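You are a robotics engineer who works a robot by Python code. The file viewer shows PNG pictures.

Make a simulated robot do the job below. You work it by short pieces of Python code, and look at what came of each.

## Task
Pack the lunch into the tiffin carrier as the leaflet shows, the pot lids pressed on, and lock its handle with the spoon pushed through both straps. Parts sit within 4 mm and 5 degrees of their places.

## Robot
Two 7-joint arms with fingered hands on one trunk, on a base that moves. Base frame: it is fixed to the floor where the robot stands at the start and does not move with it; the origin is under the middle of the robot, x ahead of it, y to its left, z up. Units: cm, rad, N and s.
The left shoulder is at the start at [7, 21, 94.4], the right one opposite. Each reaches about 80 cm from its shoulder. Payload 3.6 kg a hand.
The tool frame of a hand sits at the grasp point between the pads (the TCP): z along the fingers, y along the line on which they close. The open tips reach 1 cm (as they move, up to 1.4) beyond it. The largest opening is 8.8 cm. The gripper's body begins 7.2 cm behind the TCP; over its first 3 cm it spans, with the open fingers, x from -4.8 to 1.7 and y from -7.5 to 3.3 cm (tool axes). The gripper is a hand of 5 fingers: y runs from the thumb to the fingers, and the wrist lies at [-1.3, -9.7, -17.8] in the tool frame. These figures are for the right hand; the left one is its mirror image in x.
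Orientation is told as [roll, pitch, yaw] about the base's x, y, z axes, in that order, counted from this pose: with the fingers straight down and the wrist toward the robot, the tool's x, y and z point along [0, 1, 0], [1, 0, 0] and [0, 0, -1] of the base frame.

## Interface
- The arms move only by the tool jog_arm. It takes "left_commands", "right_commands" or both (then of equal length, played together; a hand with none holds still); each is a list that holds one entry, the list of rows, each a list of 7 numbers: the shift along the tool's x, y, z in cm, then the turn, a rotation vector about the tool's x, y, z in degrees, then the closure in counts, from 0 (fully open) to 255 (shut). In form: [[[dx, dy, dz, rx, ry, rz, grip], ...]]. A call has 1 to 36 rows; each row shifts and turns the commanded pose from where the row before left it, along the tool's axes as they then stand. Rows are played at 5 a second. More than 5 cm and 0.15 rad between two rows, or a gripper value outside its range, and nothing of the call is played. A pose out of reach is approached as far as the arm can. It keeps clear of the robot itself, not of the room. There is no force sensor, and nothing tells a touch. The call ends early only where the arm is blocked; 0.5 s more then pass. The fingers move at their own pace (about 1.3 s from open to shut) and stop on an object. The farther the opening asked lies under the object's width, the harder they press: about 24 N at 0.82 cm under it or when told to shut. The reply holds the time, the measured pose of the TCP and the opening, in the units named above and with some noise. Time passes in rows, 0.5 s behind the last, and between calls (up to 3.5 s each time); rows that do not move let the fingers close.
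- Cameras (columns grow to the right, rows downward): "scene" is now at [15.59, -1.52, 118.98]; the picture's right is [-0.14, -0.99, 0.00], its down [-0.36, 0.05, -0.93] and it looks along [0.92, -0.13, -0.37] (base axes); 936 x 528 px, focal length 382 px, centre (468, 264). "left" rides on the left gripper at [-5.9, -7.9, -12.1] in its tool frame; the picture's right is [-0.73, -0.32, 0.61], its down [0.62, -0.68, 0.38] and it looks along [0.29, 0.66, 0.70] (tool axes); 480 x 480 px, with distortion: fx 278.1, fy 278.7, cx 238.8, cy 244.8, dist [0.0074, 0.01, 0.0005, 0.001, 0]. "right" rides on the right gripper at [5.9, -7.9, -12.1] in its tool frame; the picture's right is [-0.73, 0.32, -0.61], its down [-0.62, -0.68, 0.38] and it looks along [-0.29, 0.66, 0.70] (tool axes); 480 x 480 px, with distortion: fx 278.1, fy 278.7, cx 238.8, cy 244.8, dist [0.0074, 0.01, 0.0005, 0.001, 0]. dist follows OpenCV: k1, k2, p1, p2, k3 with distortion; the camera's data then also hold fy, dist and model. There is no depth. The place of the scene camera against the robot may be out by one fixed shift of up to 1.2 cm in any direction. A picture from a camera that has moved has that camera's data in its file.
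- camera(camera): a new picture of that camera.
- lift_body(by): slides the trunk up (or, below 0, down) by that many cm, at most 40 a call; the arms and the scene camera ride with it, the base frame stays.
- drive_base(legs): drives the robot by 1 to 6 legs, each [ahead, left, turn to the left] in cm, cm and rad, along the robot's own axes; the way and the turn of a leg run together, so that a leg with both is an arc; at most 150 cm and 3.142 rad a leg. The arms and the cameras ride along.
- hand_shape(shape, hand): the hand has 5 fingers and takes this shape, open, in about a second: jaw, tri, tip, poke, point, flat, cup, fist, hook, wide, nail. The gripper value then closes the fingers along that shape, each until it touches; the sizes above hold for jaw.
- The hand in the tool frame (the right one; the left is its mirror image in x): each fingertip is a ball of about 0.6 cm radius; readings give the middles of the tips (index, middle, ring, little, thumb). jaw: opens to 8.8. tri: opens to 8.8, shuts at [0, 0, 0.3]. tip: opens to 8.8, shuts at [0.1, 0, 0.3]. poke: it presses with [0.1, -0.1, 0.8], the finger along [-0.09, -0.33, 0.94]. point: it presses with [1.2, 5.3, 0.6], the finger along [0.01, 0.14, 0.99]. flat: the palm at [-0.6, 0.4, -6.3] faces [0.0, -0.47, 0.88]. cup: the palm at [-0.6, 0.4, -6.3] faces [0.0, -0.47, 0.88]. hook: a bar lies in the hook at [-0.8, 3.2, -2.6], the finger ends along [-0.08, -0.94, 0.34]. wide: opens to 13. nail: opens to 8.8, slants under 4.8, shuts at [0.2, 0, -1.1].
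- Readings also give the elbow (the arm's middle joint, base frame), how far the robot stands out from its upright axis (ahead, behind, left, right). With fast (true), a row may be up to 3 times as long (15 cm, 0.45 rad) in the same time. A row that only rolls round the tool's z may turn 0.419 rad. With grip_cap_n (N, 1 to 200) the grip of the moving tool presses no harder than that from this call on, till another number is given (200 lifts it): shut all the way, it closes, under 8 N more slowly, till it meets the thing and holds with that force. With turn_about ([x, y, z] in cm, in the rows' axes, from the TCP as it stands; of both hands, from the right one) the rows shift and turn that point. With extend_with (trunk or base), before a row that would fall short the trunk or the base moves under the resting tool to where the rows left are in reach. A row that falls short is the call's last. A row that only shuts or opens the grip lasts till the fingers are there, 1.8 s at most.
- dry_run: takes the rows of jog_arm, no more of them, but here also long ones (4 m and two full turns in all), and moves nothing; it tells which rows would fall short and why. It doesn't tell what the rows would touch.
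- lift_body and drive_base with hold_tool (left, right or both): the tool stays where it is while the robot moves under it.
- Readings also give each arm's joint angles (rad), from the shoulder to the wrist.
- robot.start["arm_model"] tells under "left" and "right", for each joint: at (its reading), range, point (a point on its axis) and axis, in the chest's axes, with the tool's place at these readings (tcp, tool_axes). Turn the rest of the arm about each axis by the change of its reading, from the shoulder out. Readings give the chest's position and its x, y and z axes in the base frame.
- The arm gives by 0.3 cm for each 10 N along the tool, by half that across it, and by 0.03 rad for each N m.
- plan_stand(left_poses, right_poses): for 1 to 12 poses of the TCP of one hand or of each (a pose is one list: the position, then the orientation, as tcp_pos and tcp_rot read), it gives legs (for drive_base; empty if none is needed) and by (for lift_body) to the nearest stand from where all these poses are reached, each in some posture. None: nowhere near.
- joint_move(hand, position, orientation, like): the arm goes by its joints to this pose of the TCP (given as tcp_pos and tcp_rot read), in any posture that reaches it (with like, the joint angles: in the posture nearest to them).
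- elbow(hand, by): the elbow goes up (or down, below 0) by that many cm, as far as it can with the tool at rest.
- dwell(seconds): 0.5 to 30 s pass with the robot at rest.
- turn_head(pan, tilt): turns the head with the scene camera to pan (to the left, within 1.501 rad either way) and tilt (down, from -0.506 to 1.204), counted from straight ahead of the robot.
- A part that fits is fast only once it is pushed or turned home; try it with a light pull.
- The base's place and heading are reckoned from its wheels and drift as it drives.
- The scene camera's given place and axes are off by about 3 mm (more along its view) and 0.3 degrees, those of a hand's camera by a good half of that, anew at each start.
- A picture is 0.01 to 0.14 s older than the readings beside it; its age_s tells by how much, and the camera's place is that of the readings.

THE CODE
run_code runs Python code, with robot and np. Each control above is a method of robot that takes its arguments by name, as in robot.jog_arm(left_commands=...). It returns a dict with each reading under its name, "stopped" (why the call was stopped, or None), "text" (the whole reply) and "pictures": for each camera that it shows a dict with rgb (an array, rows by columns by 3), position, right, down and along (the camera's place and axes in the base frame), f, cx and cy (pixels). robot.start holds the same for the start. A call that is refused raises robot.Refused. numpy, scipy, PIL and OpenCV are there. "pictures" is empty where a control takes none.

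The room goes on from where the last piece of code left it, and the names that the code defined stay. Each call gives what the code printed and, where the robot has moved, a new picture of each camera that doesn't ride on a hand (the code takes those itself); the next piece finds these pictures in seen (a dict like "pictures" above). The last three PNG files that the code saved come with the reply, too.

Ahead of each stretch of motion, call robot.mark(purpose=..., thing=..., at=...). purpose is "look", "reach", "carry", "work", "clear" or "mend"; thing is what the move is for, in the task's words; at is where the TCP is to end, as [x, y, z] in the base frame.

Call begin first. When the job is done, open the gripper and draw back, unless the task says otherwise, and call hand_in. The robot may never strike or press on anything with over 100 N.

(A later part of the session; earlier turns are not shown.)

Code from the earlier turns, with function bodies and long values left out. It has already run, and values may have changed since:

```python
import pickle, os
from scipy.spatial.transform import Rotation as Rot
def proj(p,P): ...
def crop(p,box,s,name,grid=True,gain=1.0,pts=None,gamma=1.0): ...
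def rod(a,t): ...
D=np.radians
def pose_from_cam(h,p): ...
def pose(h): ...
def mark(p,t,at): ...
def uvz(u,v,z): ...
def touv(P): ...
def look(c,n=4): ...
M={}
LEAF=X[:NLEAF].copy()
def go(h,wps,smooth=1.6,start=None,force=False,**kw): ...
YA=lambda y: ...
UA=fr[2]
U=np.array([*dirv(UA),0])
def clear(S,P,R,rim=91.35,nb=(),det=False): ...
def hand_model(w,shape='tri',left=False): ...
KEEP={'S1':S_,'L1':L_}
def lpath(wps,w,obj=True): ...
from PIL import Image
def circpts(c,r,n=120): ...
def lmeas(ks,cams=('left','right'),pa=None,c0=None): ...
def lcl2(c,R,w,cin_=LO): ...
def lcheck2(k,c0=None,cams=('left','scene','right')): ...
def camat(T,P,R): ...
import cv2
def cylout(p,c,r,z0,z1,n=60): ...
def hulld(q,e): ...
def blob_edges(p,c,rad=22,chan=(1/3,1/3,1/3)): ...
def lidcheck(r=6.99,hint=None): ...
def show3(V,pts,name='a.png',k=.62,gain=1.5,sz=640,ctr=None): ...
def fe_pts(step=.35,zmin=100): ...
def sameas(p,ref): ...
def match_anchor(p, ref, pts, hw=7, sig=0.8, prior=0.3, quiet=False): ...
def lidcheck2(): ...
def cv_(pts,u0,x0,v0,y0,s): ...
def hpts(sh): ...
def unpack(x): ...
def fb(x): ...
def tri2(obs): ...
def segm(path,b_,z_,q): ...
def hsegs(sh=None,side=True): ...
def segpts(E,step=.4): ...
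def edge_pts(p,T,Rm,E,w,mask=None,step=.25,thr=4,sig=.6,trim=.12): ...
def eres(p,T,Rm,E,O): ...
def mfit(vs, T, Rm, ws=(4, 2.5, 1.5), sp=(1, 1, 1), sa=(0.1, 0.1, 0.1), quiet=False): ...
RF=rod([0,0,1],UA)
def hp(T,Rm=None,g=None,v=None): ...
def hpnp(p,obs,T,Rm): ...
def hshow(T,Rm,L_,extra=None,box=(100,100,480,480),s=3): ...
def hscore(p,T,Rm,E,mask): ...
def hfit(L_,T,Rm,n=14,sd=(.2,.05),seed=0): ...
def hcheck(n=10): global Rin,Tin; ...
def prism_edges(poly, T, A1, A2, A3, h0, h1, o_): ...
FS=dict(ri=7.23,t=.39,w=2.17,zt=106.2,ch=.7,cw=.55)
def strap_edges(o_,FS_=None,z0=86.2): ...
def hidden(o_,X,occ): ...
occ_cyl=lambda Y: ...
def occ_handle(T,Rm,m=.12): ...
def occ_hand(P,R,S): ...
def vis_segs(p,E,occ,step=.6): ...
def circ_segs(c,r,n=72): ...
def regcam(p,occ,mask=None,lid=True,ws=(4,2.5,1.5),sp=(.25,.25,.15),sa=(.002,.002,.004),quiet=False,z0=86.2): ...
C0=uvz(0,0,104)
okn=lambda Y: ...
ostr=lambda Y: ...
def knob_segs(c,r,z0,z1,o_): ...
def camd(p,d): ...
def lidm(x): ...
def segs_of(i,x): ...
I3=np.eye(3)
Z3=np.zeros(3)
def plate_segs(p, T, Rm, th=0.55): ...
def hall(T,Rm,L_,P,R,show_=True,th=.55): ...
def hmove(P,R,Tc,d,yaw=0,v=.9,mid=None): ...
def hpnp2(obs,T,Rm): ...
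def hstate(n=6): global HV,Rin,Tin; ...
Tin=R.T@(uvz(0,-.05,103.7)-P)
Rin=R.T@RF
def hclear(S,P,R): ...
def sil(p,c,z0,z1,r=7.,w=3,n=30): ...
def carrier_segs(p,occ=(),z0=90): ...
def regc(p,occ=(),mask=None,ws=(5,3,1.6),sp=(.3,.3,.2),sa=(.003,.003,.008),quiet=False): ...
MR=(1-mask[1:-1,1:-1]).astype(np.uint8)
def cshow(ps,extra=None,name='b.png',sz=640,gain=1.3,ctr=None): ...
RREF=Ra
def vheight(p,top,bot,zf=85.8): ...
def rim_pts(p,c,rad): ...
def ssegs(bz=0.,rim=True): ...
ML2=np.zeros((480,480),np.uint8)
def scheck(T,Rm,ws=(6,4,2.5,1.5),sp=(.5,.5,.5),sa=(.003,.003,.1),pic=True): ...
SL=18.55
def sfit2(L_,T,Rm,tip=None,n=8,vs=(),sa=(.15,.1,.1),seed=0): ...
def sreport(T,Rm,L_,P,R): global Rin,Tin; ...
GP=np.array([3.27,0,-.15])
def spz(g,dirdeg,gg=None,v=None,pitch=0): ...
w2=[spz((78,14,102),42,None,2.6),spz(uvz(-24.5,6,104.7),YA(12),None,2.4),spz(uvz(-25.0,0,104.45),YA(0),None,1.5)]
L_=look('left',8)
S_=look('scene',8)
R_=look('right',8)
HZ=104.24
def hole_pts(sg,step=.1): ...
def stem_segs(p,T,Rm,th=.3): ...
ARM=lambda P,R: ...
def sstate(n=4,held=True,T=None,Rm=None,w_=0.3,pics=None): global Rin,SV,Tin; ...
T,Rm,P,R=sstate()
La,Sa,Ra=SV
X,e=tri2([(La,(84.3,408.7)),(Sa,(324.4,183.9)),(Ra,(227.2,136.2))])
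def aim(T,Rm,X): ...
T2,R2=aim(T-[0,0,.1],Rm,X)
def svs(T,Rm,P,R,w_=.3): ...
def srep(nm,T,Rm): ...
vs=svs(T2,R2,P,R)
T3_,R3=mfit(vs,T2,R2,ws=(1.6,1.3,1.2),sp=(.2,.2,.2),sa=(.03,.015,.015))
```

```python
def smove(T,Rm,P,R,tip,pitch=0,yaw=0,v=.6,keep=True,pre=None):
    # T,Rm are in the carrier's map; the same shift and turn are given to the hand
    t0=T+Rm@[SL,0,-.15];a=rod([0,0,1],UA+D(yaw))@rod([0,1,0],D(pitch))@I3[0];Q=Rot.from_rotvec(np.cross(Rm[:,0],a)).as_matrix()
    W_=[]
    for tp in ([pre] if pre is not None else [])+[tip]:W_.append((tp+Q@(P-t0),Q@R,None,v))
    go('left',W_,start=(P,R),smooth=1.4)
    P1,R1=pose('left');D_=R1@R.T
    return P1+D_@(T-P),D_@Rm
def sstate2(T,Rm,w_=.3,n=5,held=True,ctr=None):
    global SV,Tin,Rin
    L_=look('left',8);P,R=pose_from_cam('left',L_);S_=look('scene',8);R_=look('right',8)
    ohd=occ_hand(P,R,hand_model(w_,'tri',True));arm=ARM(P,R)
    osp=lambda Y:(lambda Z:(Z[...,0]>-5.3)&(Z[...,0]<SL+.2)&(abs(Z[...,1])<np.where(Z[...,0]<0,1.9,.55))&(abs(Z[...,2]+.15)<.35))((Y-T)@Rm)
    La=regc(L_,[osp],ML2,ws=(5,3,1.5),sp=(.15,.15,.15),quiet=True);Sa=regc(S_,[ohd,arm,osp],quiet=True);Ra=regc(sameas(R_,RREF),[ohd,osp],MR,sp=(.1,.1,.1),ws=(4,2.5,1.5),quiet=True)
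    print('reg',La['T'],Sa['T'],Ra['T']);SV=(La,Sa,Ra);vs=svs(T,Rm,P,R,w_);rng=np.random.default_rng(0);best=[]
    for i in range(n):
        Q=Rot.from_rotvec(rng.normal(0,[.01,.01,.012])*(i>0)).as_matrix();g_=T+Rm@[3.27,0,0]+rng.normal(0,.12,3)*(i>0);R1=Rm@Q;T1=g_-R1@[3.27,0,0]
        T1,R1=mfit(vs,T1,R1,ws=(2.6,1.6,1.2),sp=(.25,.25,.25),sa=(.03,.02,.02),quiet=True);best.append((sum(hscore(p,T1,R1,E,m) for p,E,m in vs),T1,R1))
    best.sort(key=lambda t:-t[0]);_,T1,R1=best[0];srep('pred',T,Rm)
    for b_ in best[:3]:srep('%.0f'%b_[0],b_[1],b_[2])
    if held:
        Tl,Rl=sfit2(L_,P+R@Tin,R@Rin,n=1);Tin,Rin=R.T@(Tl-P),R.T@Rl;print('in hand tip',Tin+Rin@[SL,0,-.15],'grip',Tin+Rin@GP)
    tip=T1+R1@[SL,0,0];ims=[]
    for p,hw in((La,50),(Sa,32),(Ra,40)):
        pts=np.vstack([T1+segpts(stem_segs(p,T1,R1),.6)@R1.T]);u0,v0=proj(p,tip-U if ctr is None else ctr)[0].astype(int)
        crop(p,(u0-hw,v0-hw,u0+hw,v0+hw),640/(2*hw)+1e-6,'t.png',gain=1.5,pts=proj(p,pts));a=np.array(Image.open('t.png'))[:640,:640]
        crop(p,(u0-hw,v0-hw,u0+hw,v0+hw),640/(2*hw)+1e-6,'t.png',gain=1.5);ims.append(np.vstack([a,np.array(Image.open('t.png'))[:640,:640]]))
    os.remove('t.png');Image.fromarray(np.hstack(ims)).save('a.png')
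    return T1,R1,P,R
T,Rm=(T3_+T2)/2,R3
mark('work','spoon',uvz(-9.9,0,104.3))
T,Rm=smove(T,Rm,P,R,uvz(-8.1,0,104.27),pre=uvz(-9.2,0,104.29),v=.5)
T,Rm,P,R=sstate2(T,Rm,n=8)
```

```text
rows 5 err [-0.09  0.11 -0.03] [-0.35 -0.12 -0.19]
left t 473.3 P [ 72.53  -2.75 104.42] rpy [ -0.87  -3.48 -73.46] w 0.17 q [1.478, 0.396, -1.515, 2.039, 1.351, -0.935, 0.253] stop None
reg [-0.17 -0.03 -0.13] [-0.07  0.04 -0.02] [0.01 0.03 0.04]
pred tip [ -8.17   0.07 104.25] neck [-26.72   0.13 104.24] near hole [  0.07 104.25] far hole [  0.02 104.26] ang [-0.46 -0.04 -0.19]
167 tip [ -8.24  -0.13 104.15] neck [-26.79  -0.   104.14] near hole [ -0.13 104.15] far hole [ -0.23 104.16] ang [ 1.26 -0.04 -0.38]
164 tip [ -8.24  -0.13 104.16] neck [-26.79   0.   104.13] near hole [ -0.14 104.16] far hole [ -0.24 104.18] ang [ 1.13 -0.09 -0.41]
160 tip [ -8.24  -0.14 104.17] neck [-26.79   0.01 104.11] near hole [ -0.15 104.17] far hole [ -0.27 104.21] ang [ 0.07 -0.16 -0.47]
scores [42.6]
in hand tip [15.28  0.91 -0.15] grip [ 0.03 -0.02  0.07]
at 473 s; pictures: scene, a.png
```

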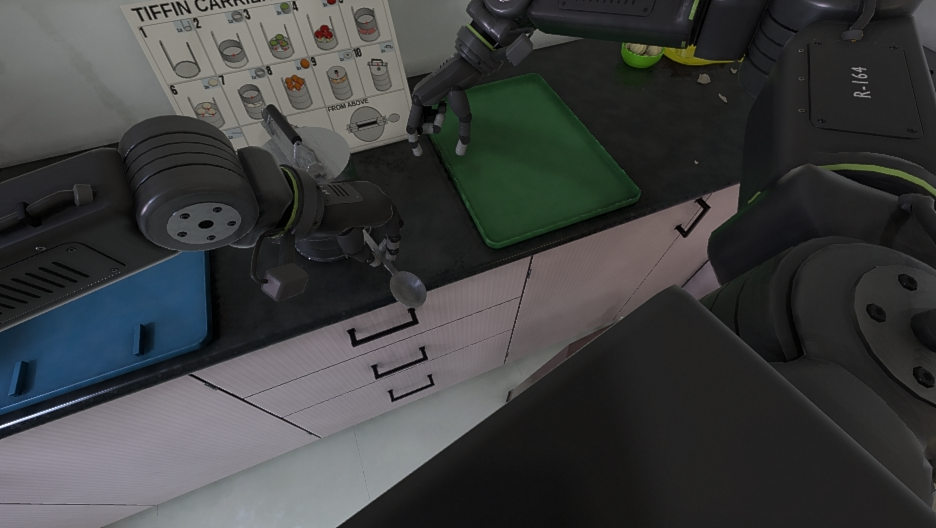

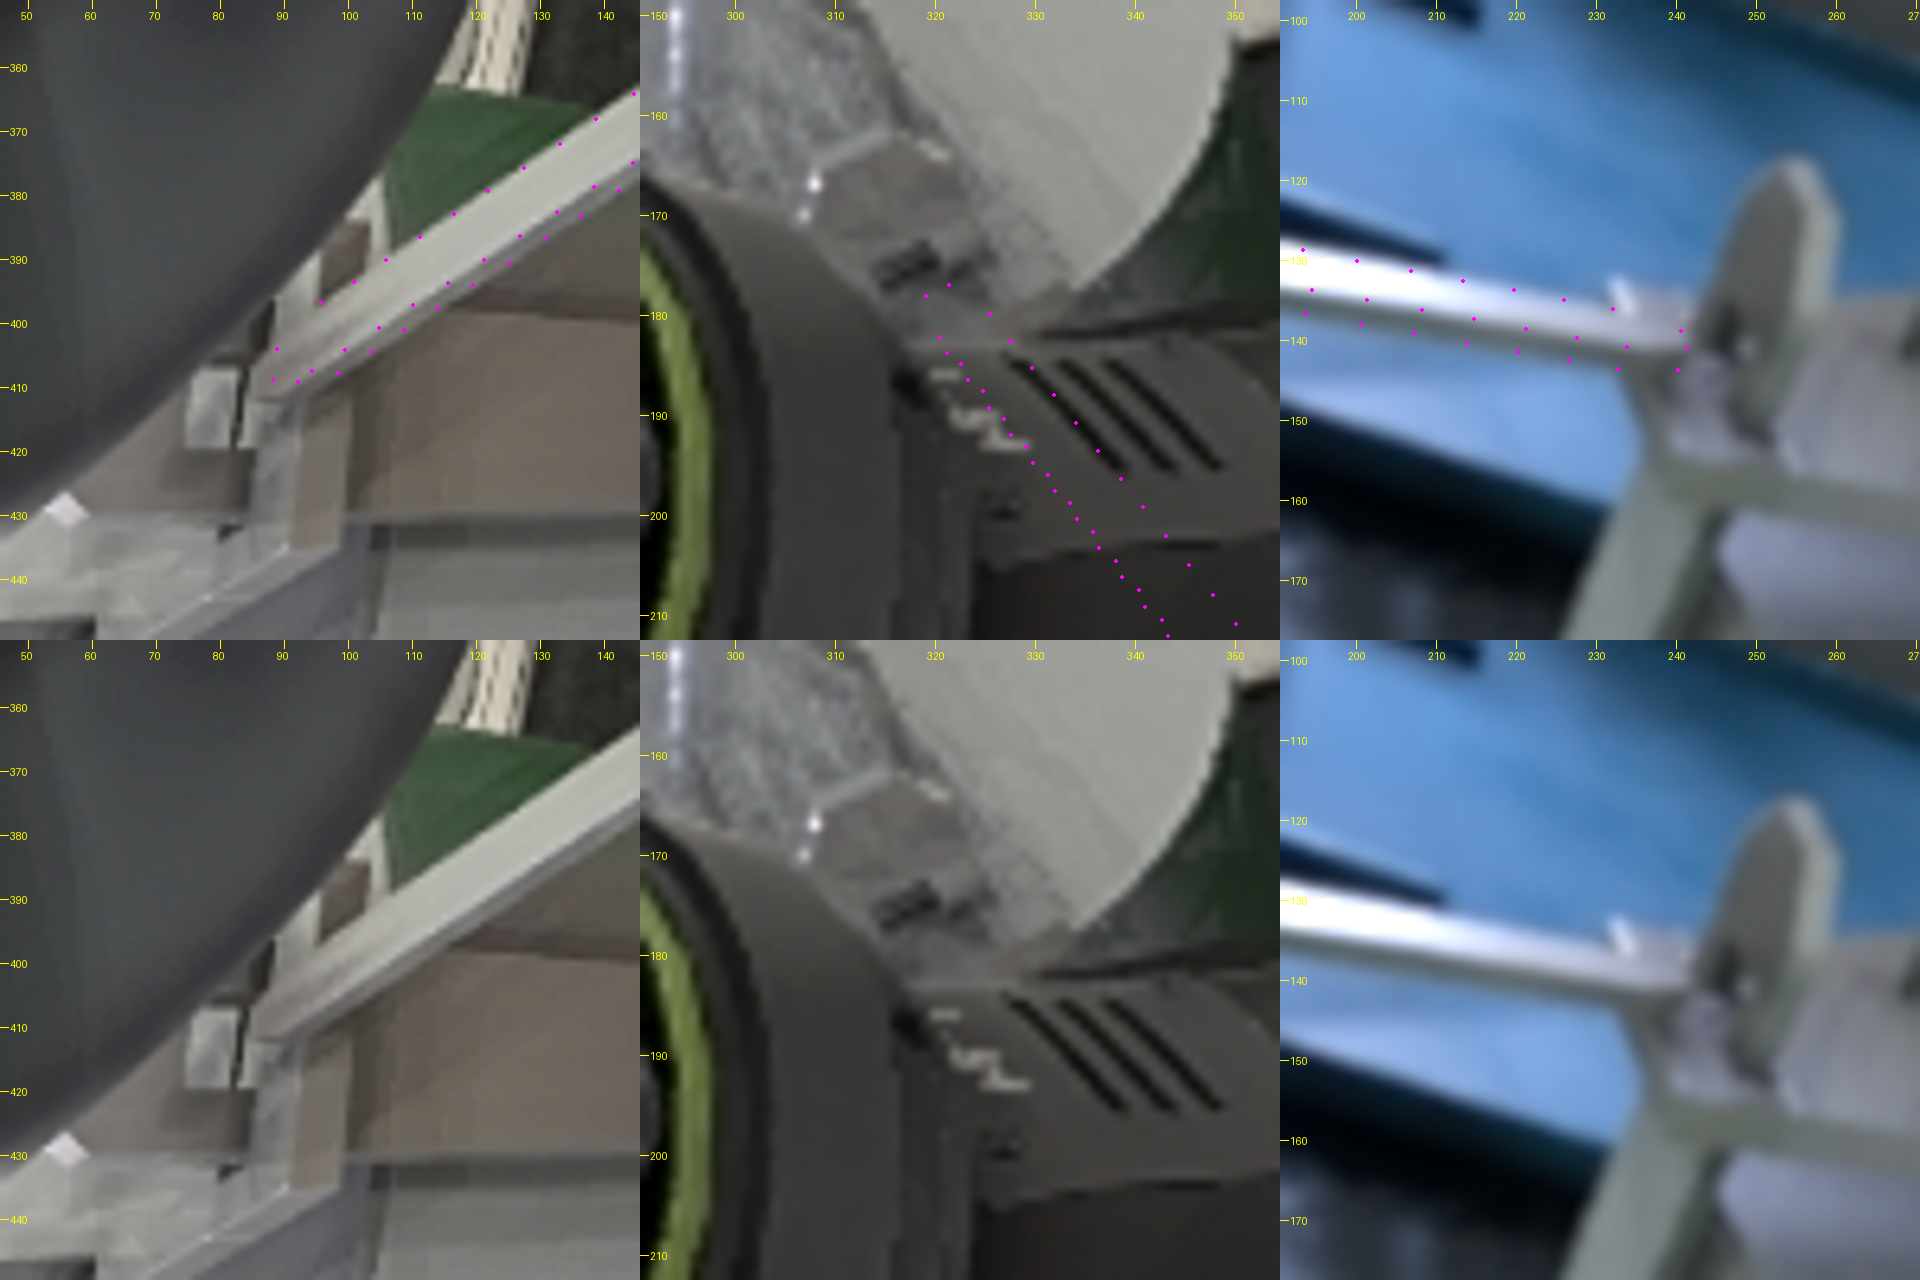

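```python
T,Rm=smove(T,Rm,P,R,uvz(-5.5,-.02,104.26),pre=uvz(-7.9,-.02,104.26),v=.5)
T,Rm,P,R=sstate2(T,Rm,n=6)
```

```text
rows 7 err [-0.08 -0.19 -0.14] [0.07 0.05 0.14]
left t 475.1 P [ 75.12  -2.31 104.4 ] rpy [ -0.93  -3.39 -72.93] w 0.17 q [1.475, 0.393, -1.499, 1.948, 1.414, -0.934, 0.154] stop None
reg [-0.27 -0.08 -0.16] [-0.03  0.04 -0.03] [-0.    0.03  0.04]
pred tip [ -5.62  -0.15 104.11] neck [-24.17  -0.2  104.12] near hole [ -0.15 104.12] far hole [ -0.12 104.11] ang [1.34 0.03 0.14]
161 tip [ -5.6   -0.04 104.31] neck [-24.15   0.05 104.25] near hole [ -0.03 104.31] far hole [ -0.11 104.36] ang [ 1.27 -0.21 -0.28]
119 tip [ -5.48  -0.16 103.99] neck [-24.03  -0.34 104.09] near hole [ -0.18 104.  ] far hole [ -0.04 103.92] ang [-1.7   0.3   0.55]
110 tip [ -5.76  -0.19 103.99] neck [-24.31  -0.27 104.08] near hole [ -0.19 104.  ] far hole [ -0.12 103.92] ang [-1.01  0.28  0.27]
scores [37.2]
in hand tip [15.28  0.91 -0.14] grip [ 0.03 -0.02  0.07]
at 475 s; pictures: scene, a.png
```

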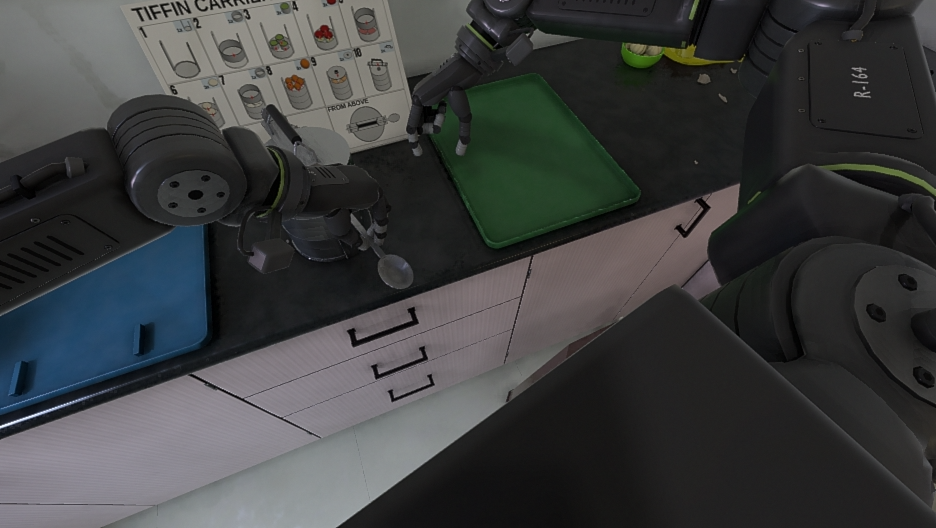

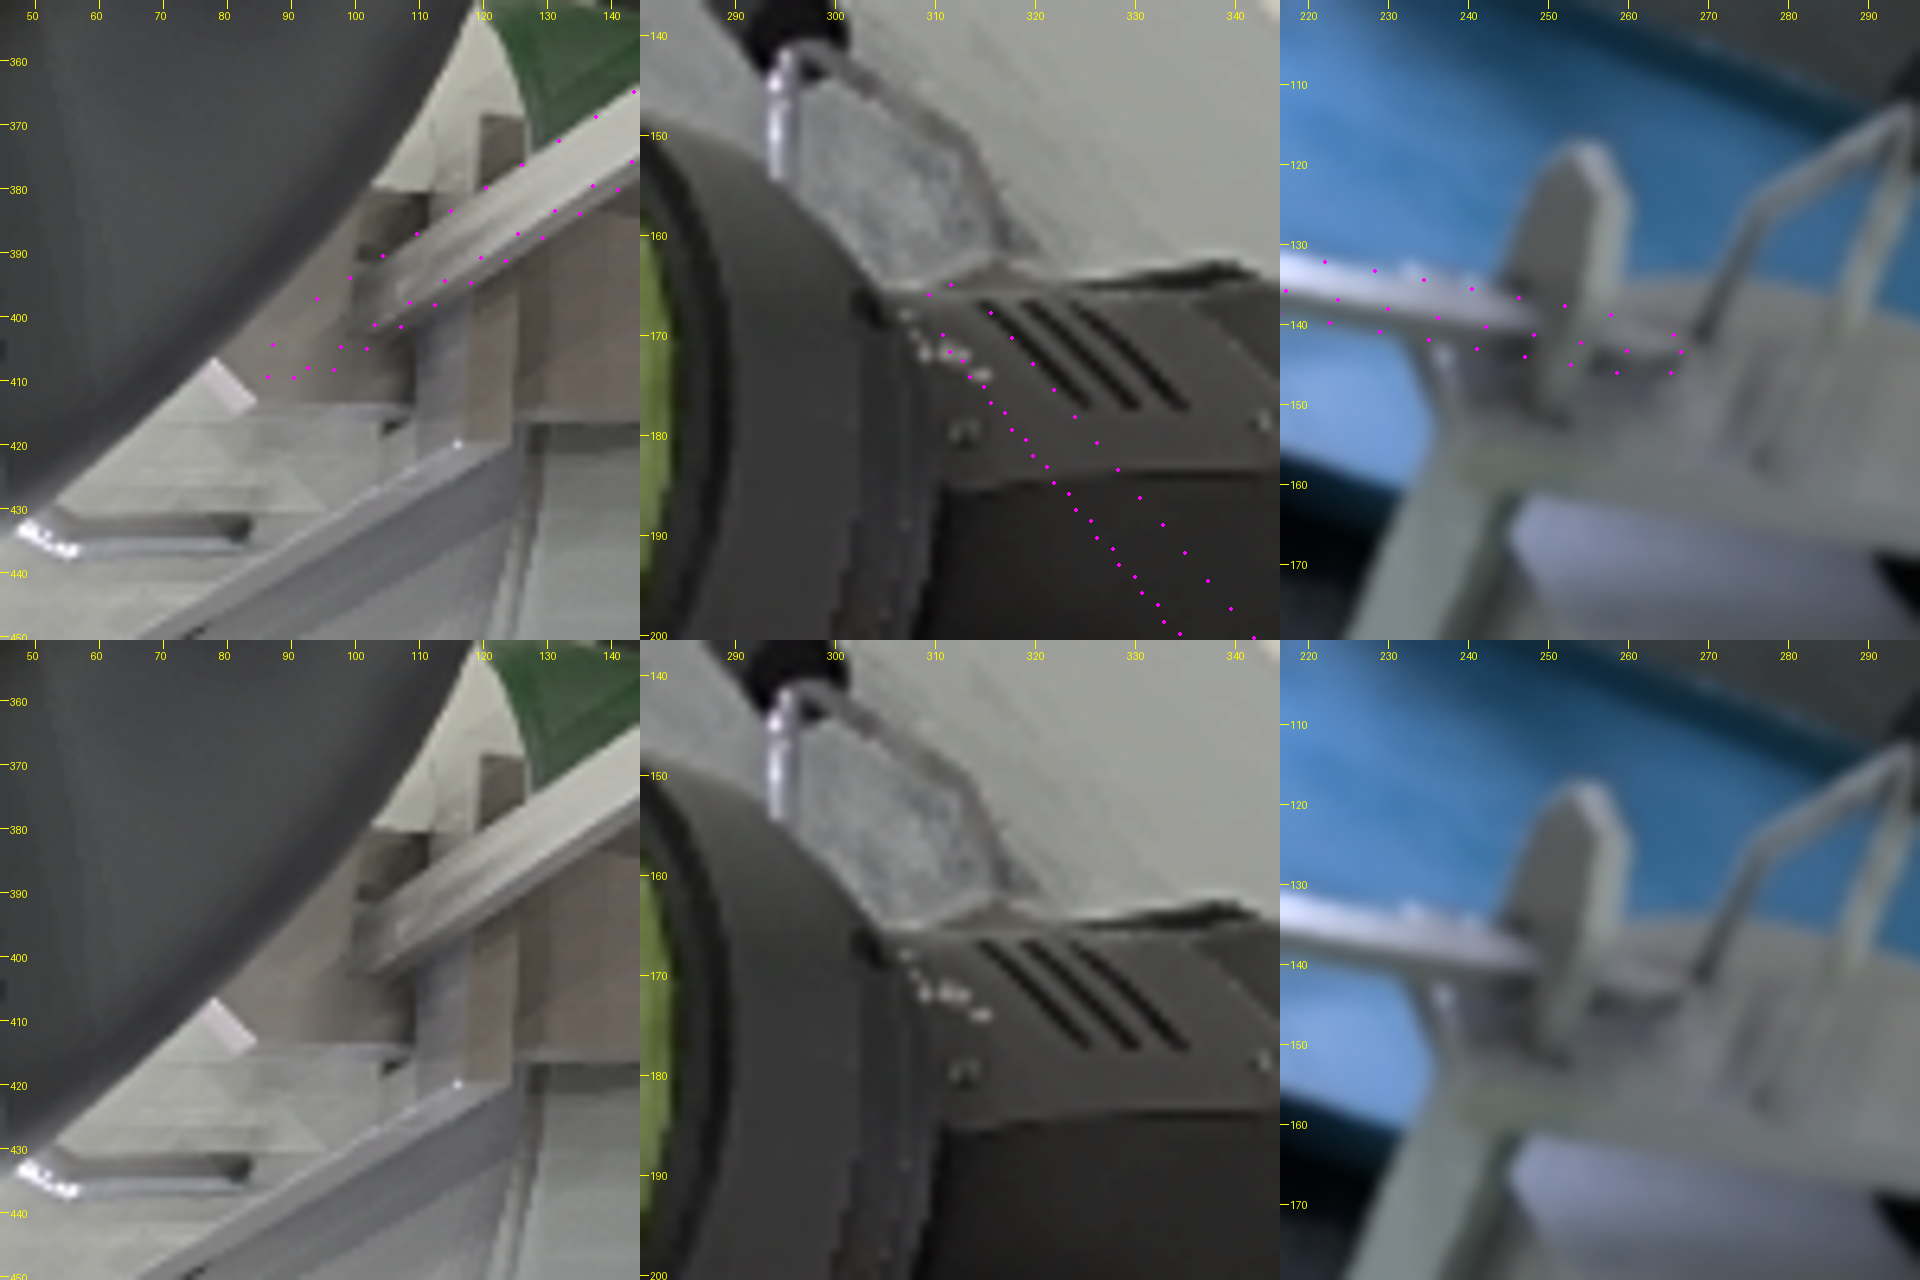

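```python
Hs=hand_model(.3,'tri',True);print(hclear(Hs,P+11*U,R),clear(Hs,P+11*U,R,101.8,det=True))
T,Rm=smove(T,Rm,P,R,uvz(.5,-.02,104.26),v=1.0)
T,Rm,P,R=sstate2(T,Rm,n=8,ctr=uvz(-4,0,104.2))
crop(SV[2],(150,100,390,190),7,'b.png',gain=1.5,pts=proj(SV[2],T+segpts(stem_segs(SV[2],T,Rm),1.)@Rm.T))
crop(SV[0],(40,280,280,470),6,'c.png',gain=1.5,pts=proj(SV[0],T+segpts(stem_segs(SV[0],T,Rm),1.)@Rm.T))
```

```text
(0.67, 0.14, 0.79) {'wall': (2.49, [0.8, 0.8, 0.3]), 'near': (0.79, [0.8, 1.3, -1.0]), 'far': (12.63, [4.0, 1.4, -4.2])}
rows 8 err [0.08 0.13 0.15] [-0.04 -0.19 -0.39]
left t 477.1 P [ 81.15  -0.84 104.55] rpy [ -0.97  -3.47 -73.04] w 0.17 q [1.484, 0.365, -1.477, 1.717, 1.578, -0.942, -0.099] stop None
reg [-0.2  -0.04  0.03] [-0.04  0.08  0.03] [-0.01  0.03  0.04]
pred tip [  0.6   -0.01 104.46] neck [-17.95   0.11 104.4 ] near hole [  0.04 104.43] far hole [ -0.06 104.48] ang [ 1.2  -0.18 -0.39]
153 tip [  0.5    0.08 104.27] neck [-18.05   0.01 104.36] near hole [  0.05 104.31] far hole [  0.11 104.23] ang [1.29 0.3  0.21]
153 tip [  0.49   0.07 104.27] neck [-18.05   0.02 104.36] near hole [  0.05 104.3 ] far hole [  0.1  104.23] ang [1.5  0.29 0.18]
152 tip [  0.5    0.08 104.26] neck [-18.05   0.01 104.36] near hole [  0.05 104.31] far hole [  0.11 104.23] ang [1.4  0.3  0.22]
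scores [43.2]
in hand tip [15.28  1.02  0.02] grip [0.03 0.01 0.12]
at 477 s; pictures: scene, a.png, b.png, c.png
```

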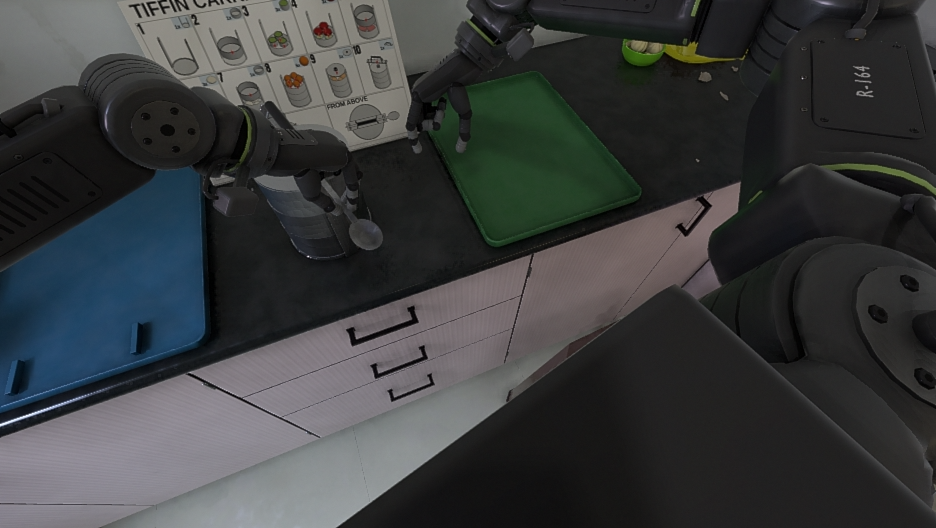

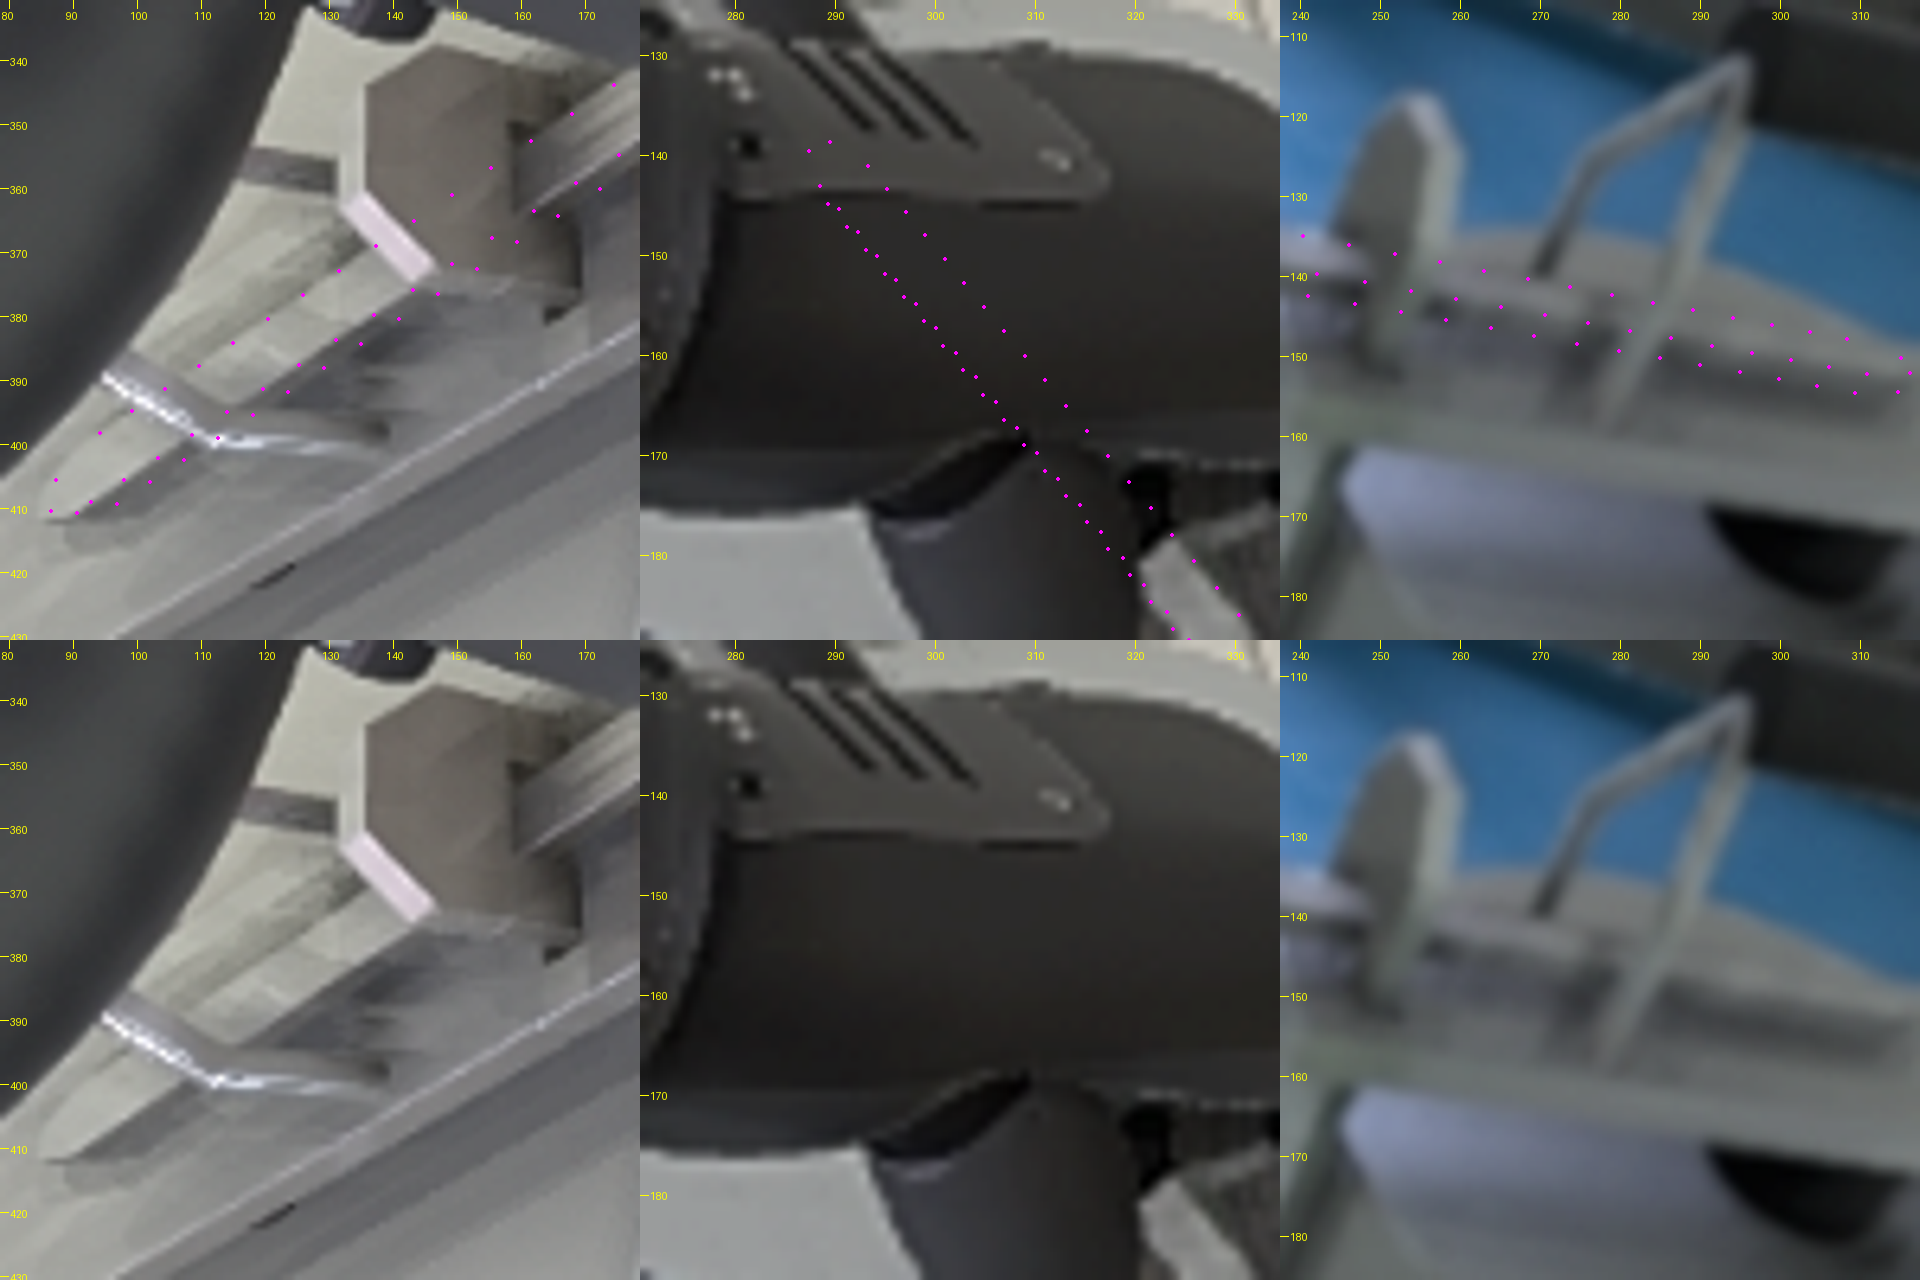

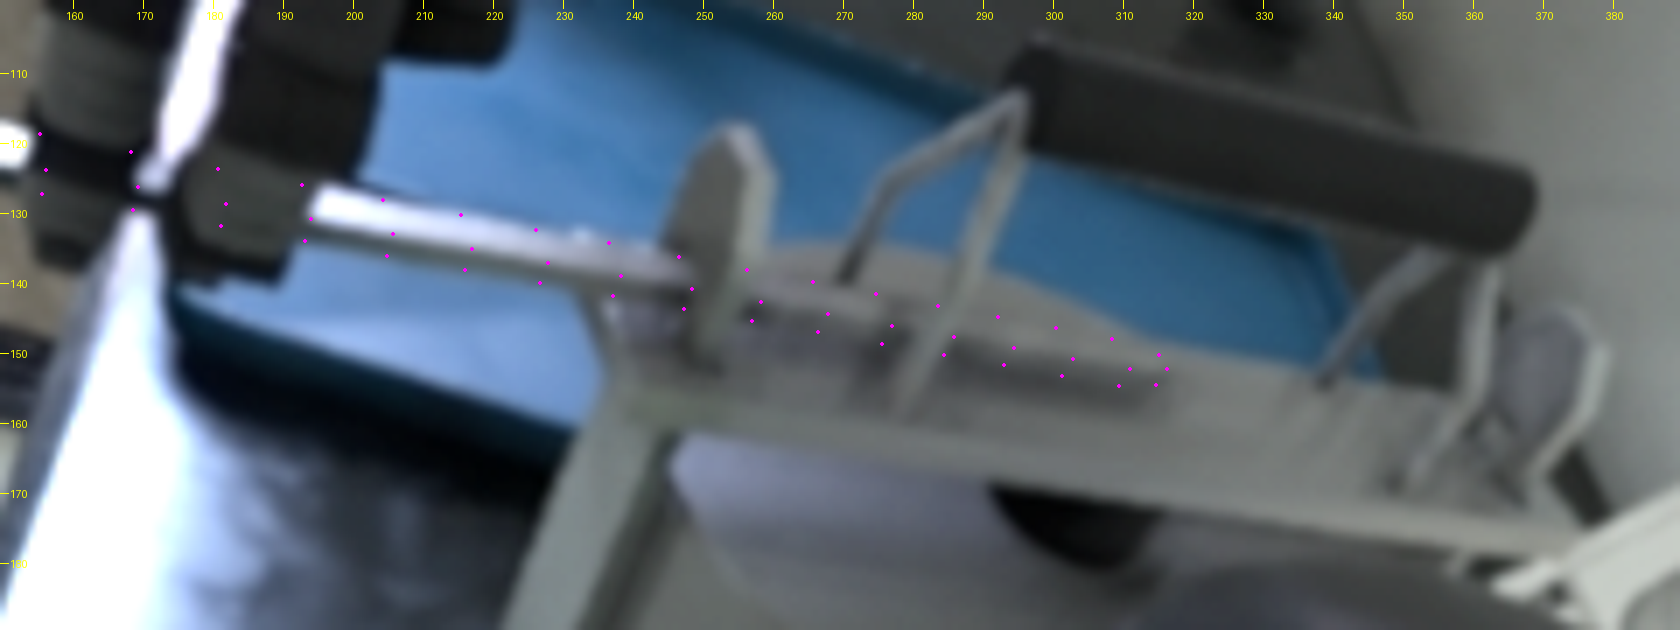

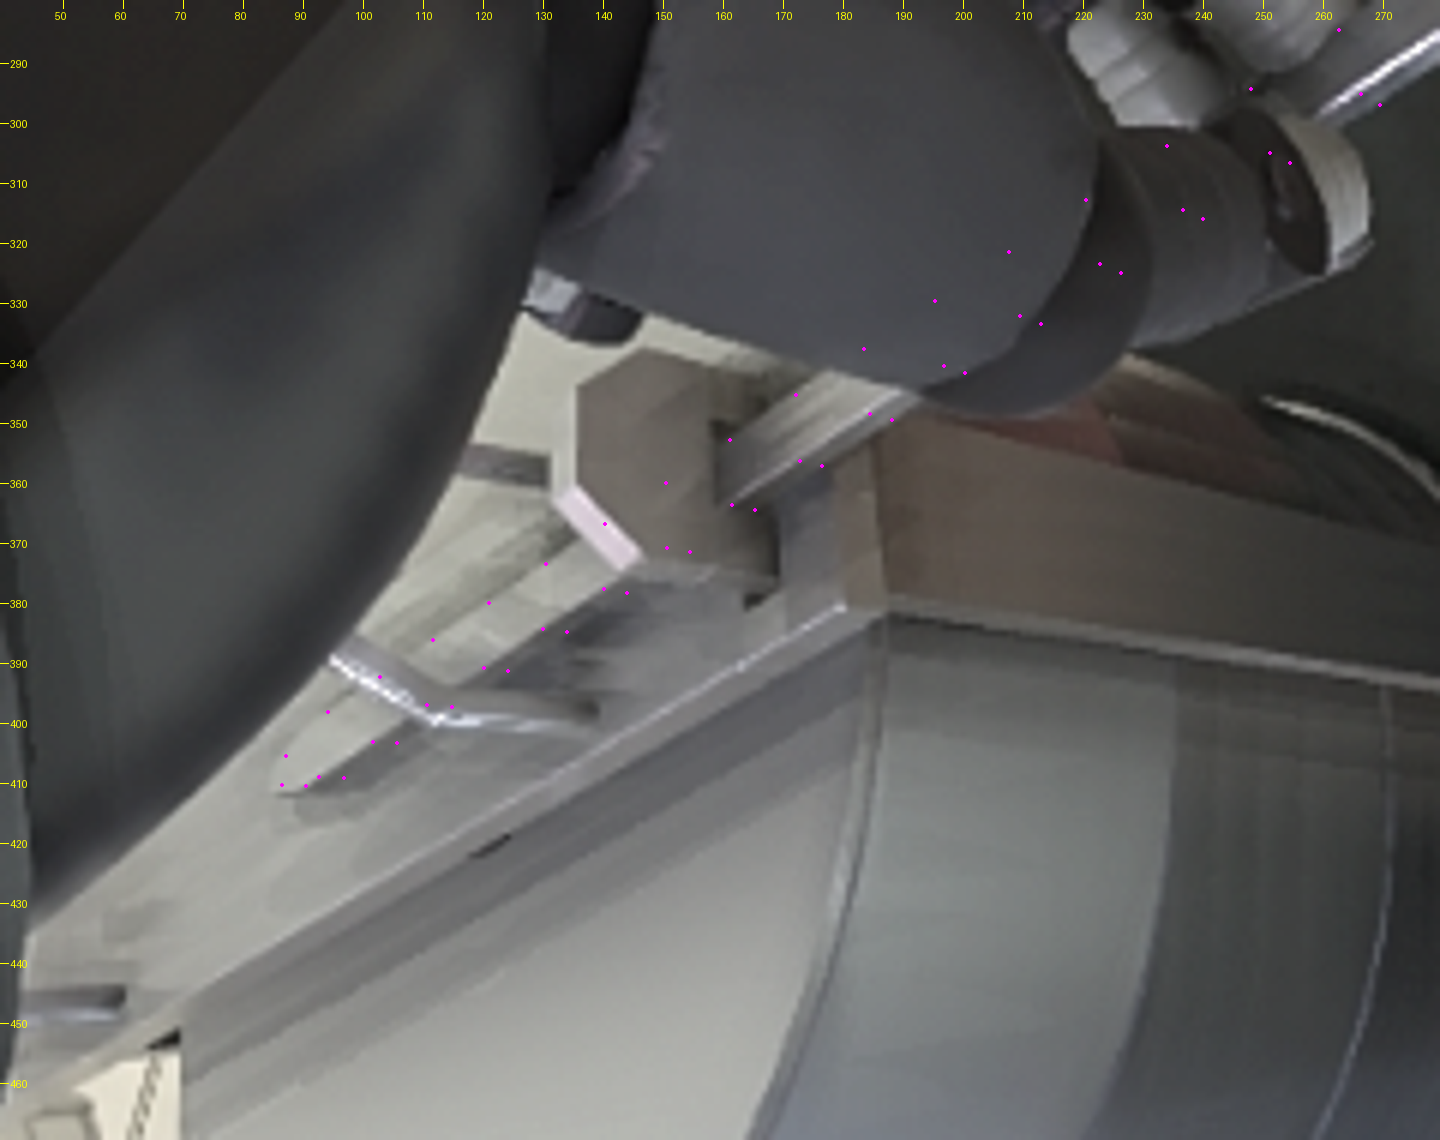

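```python
TS,RS=T.copy(),Rm.copy()
print(type(LEAF),LEAF if not hasattr(LEAF,'shape') or LEAF.size<40 else LEAF.shape)
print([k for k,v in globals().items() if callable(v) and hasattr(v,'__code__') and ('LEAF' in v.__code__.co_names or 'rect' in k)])
print({k:np.round(v['position'],1).tolist() for k,v in KEEP.items()})
```

```text
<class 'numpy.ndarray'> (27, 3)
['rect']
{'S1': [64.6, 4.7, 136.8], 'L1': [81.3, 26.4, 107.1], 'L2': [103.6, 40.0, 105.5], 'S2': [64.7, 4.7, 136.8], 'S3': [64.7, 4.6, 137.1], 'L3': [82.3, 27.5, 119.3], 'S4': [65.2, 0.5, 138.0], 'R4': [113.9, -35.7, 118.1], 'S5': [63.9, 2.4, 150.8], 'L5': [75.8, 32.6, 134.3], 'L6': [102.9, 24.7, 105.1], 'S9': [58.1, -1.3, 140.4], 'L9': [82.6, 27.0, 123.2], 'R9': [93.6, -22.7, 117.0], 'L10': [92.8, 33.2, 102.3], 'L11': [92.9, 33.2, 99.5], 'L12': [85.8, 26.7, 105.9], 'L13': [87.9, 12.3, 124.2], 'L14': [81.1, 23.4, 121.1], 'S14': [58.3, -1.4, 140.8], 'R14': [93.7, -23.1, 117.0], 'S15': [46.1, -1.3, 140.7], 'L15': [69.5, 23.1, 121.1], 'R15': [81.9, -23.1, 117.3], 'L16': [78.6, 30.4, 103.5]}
at 477 s; pictures: none, as the robot has not moved
```

```python
import inspect
print(KEEP.keys())
p=KEEP['R9'];crop(p,(0,0,480,480),2,'a.png')
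crop(p,(280,300,420,440),7,'b.png')
S_=look('scene',8);crop(S_,(0,0,936,528),1.6,'c.png')
```

```text
dict_keys(['S1', 'L1', 'L2', 'S2', 'S3', 'L3', 'S4', 'R4', 'S5', 'L5', 'L6', 'S9', 'L9', 'R9', 'L10', 'L11', 'L12', 'L13', 'L14', 'S14', 'R14', 'S15', 'L15', 'R15', 'L16'])
at 477 s; pictures: a.png, b.png, c.png
```

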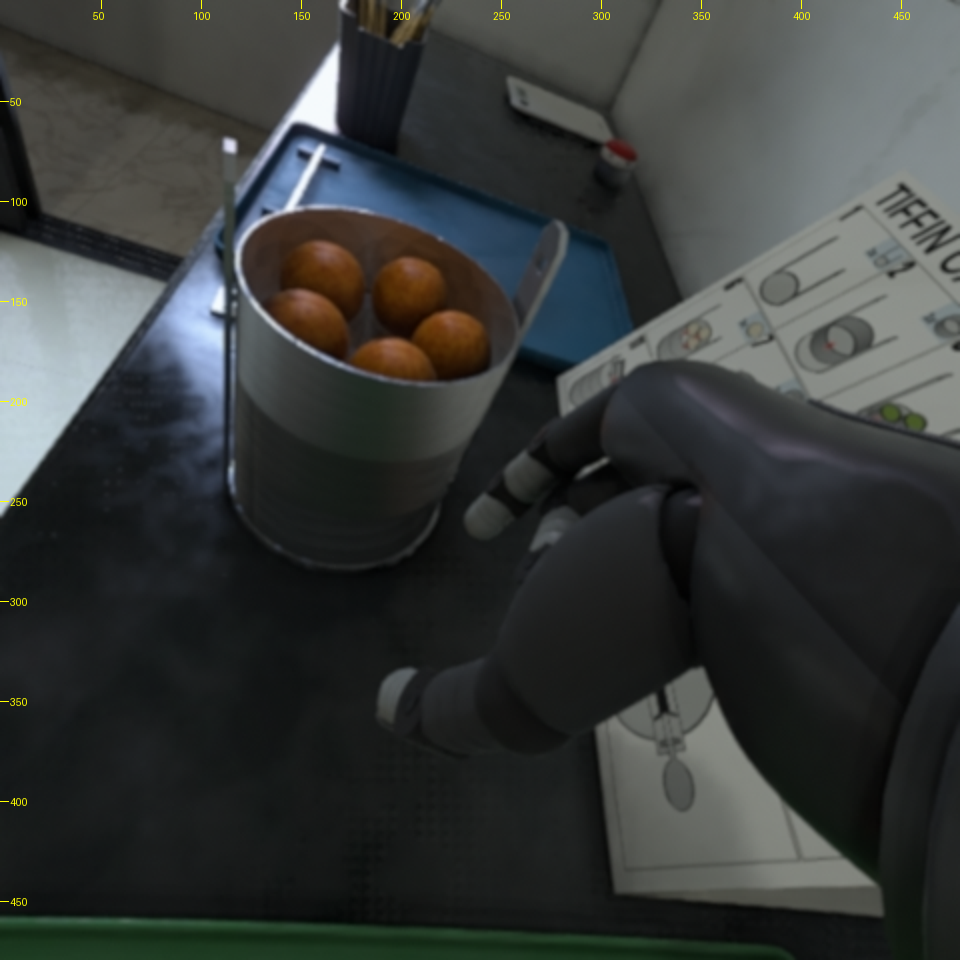

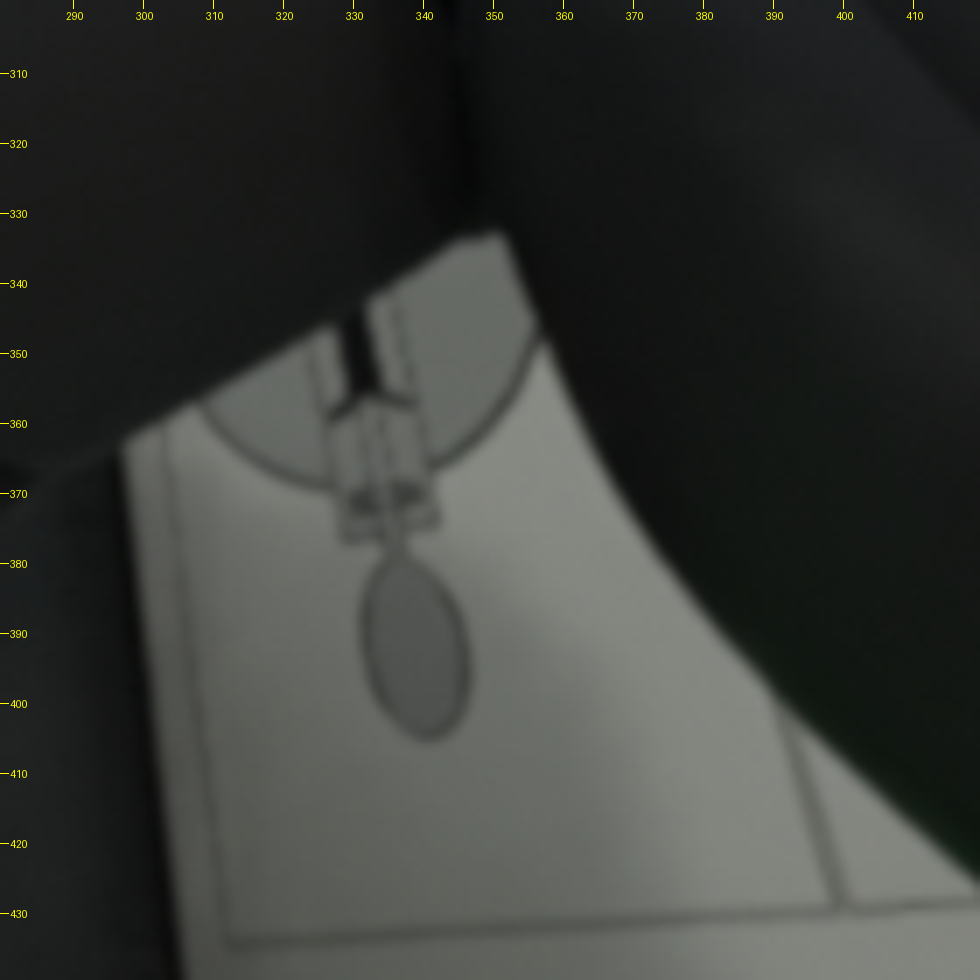

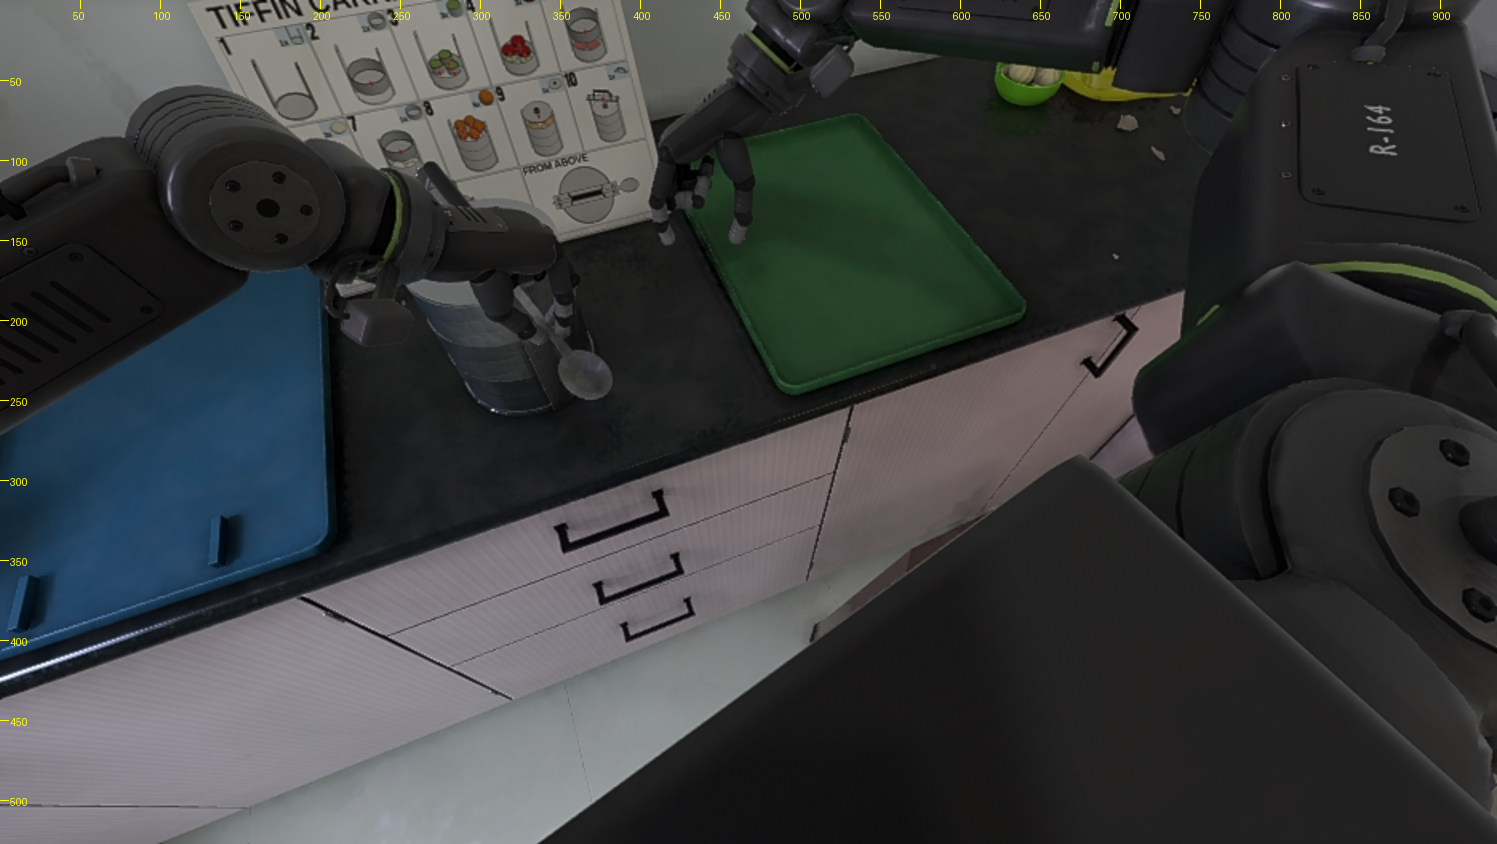

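```python
S_=look('scene',16)
crop(S_,(320,85,420,150),12,'a.png')
ims=[]
for k in ['S1','S2','S3','S4','S5','S9','S14','S15','R14','R15','L14','L15']:
    a=KEEP[k]['rgb'];a=cv2.resize(a,(468,264)) if a.shape[1]>500 else np.pad(cv2.resize(a,(264,264)),((0,0),(0,204),(0,0)))
    a=a.copy();cv2.putText(a,k,(5,20),0,.7,(255,255,0),2);ims.append(a)
Image.fromarray(np.vstack([np.hstack(ims[i:i+3]) for i in range(0,12,3)])).save('b.png')
```

```text
at 477 s; pictures: a.png, b.png
```

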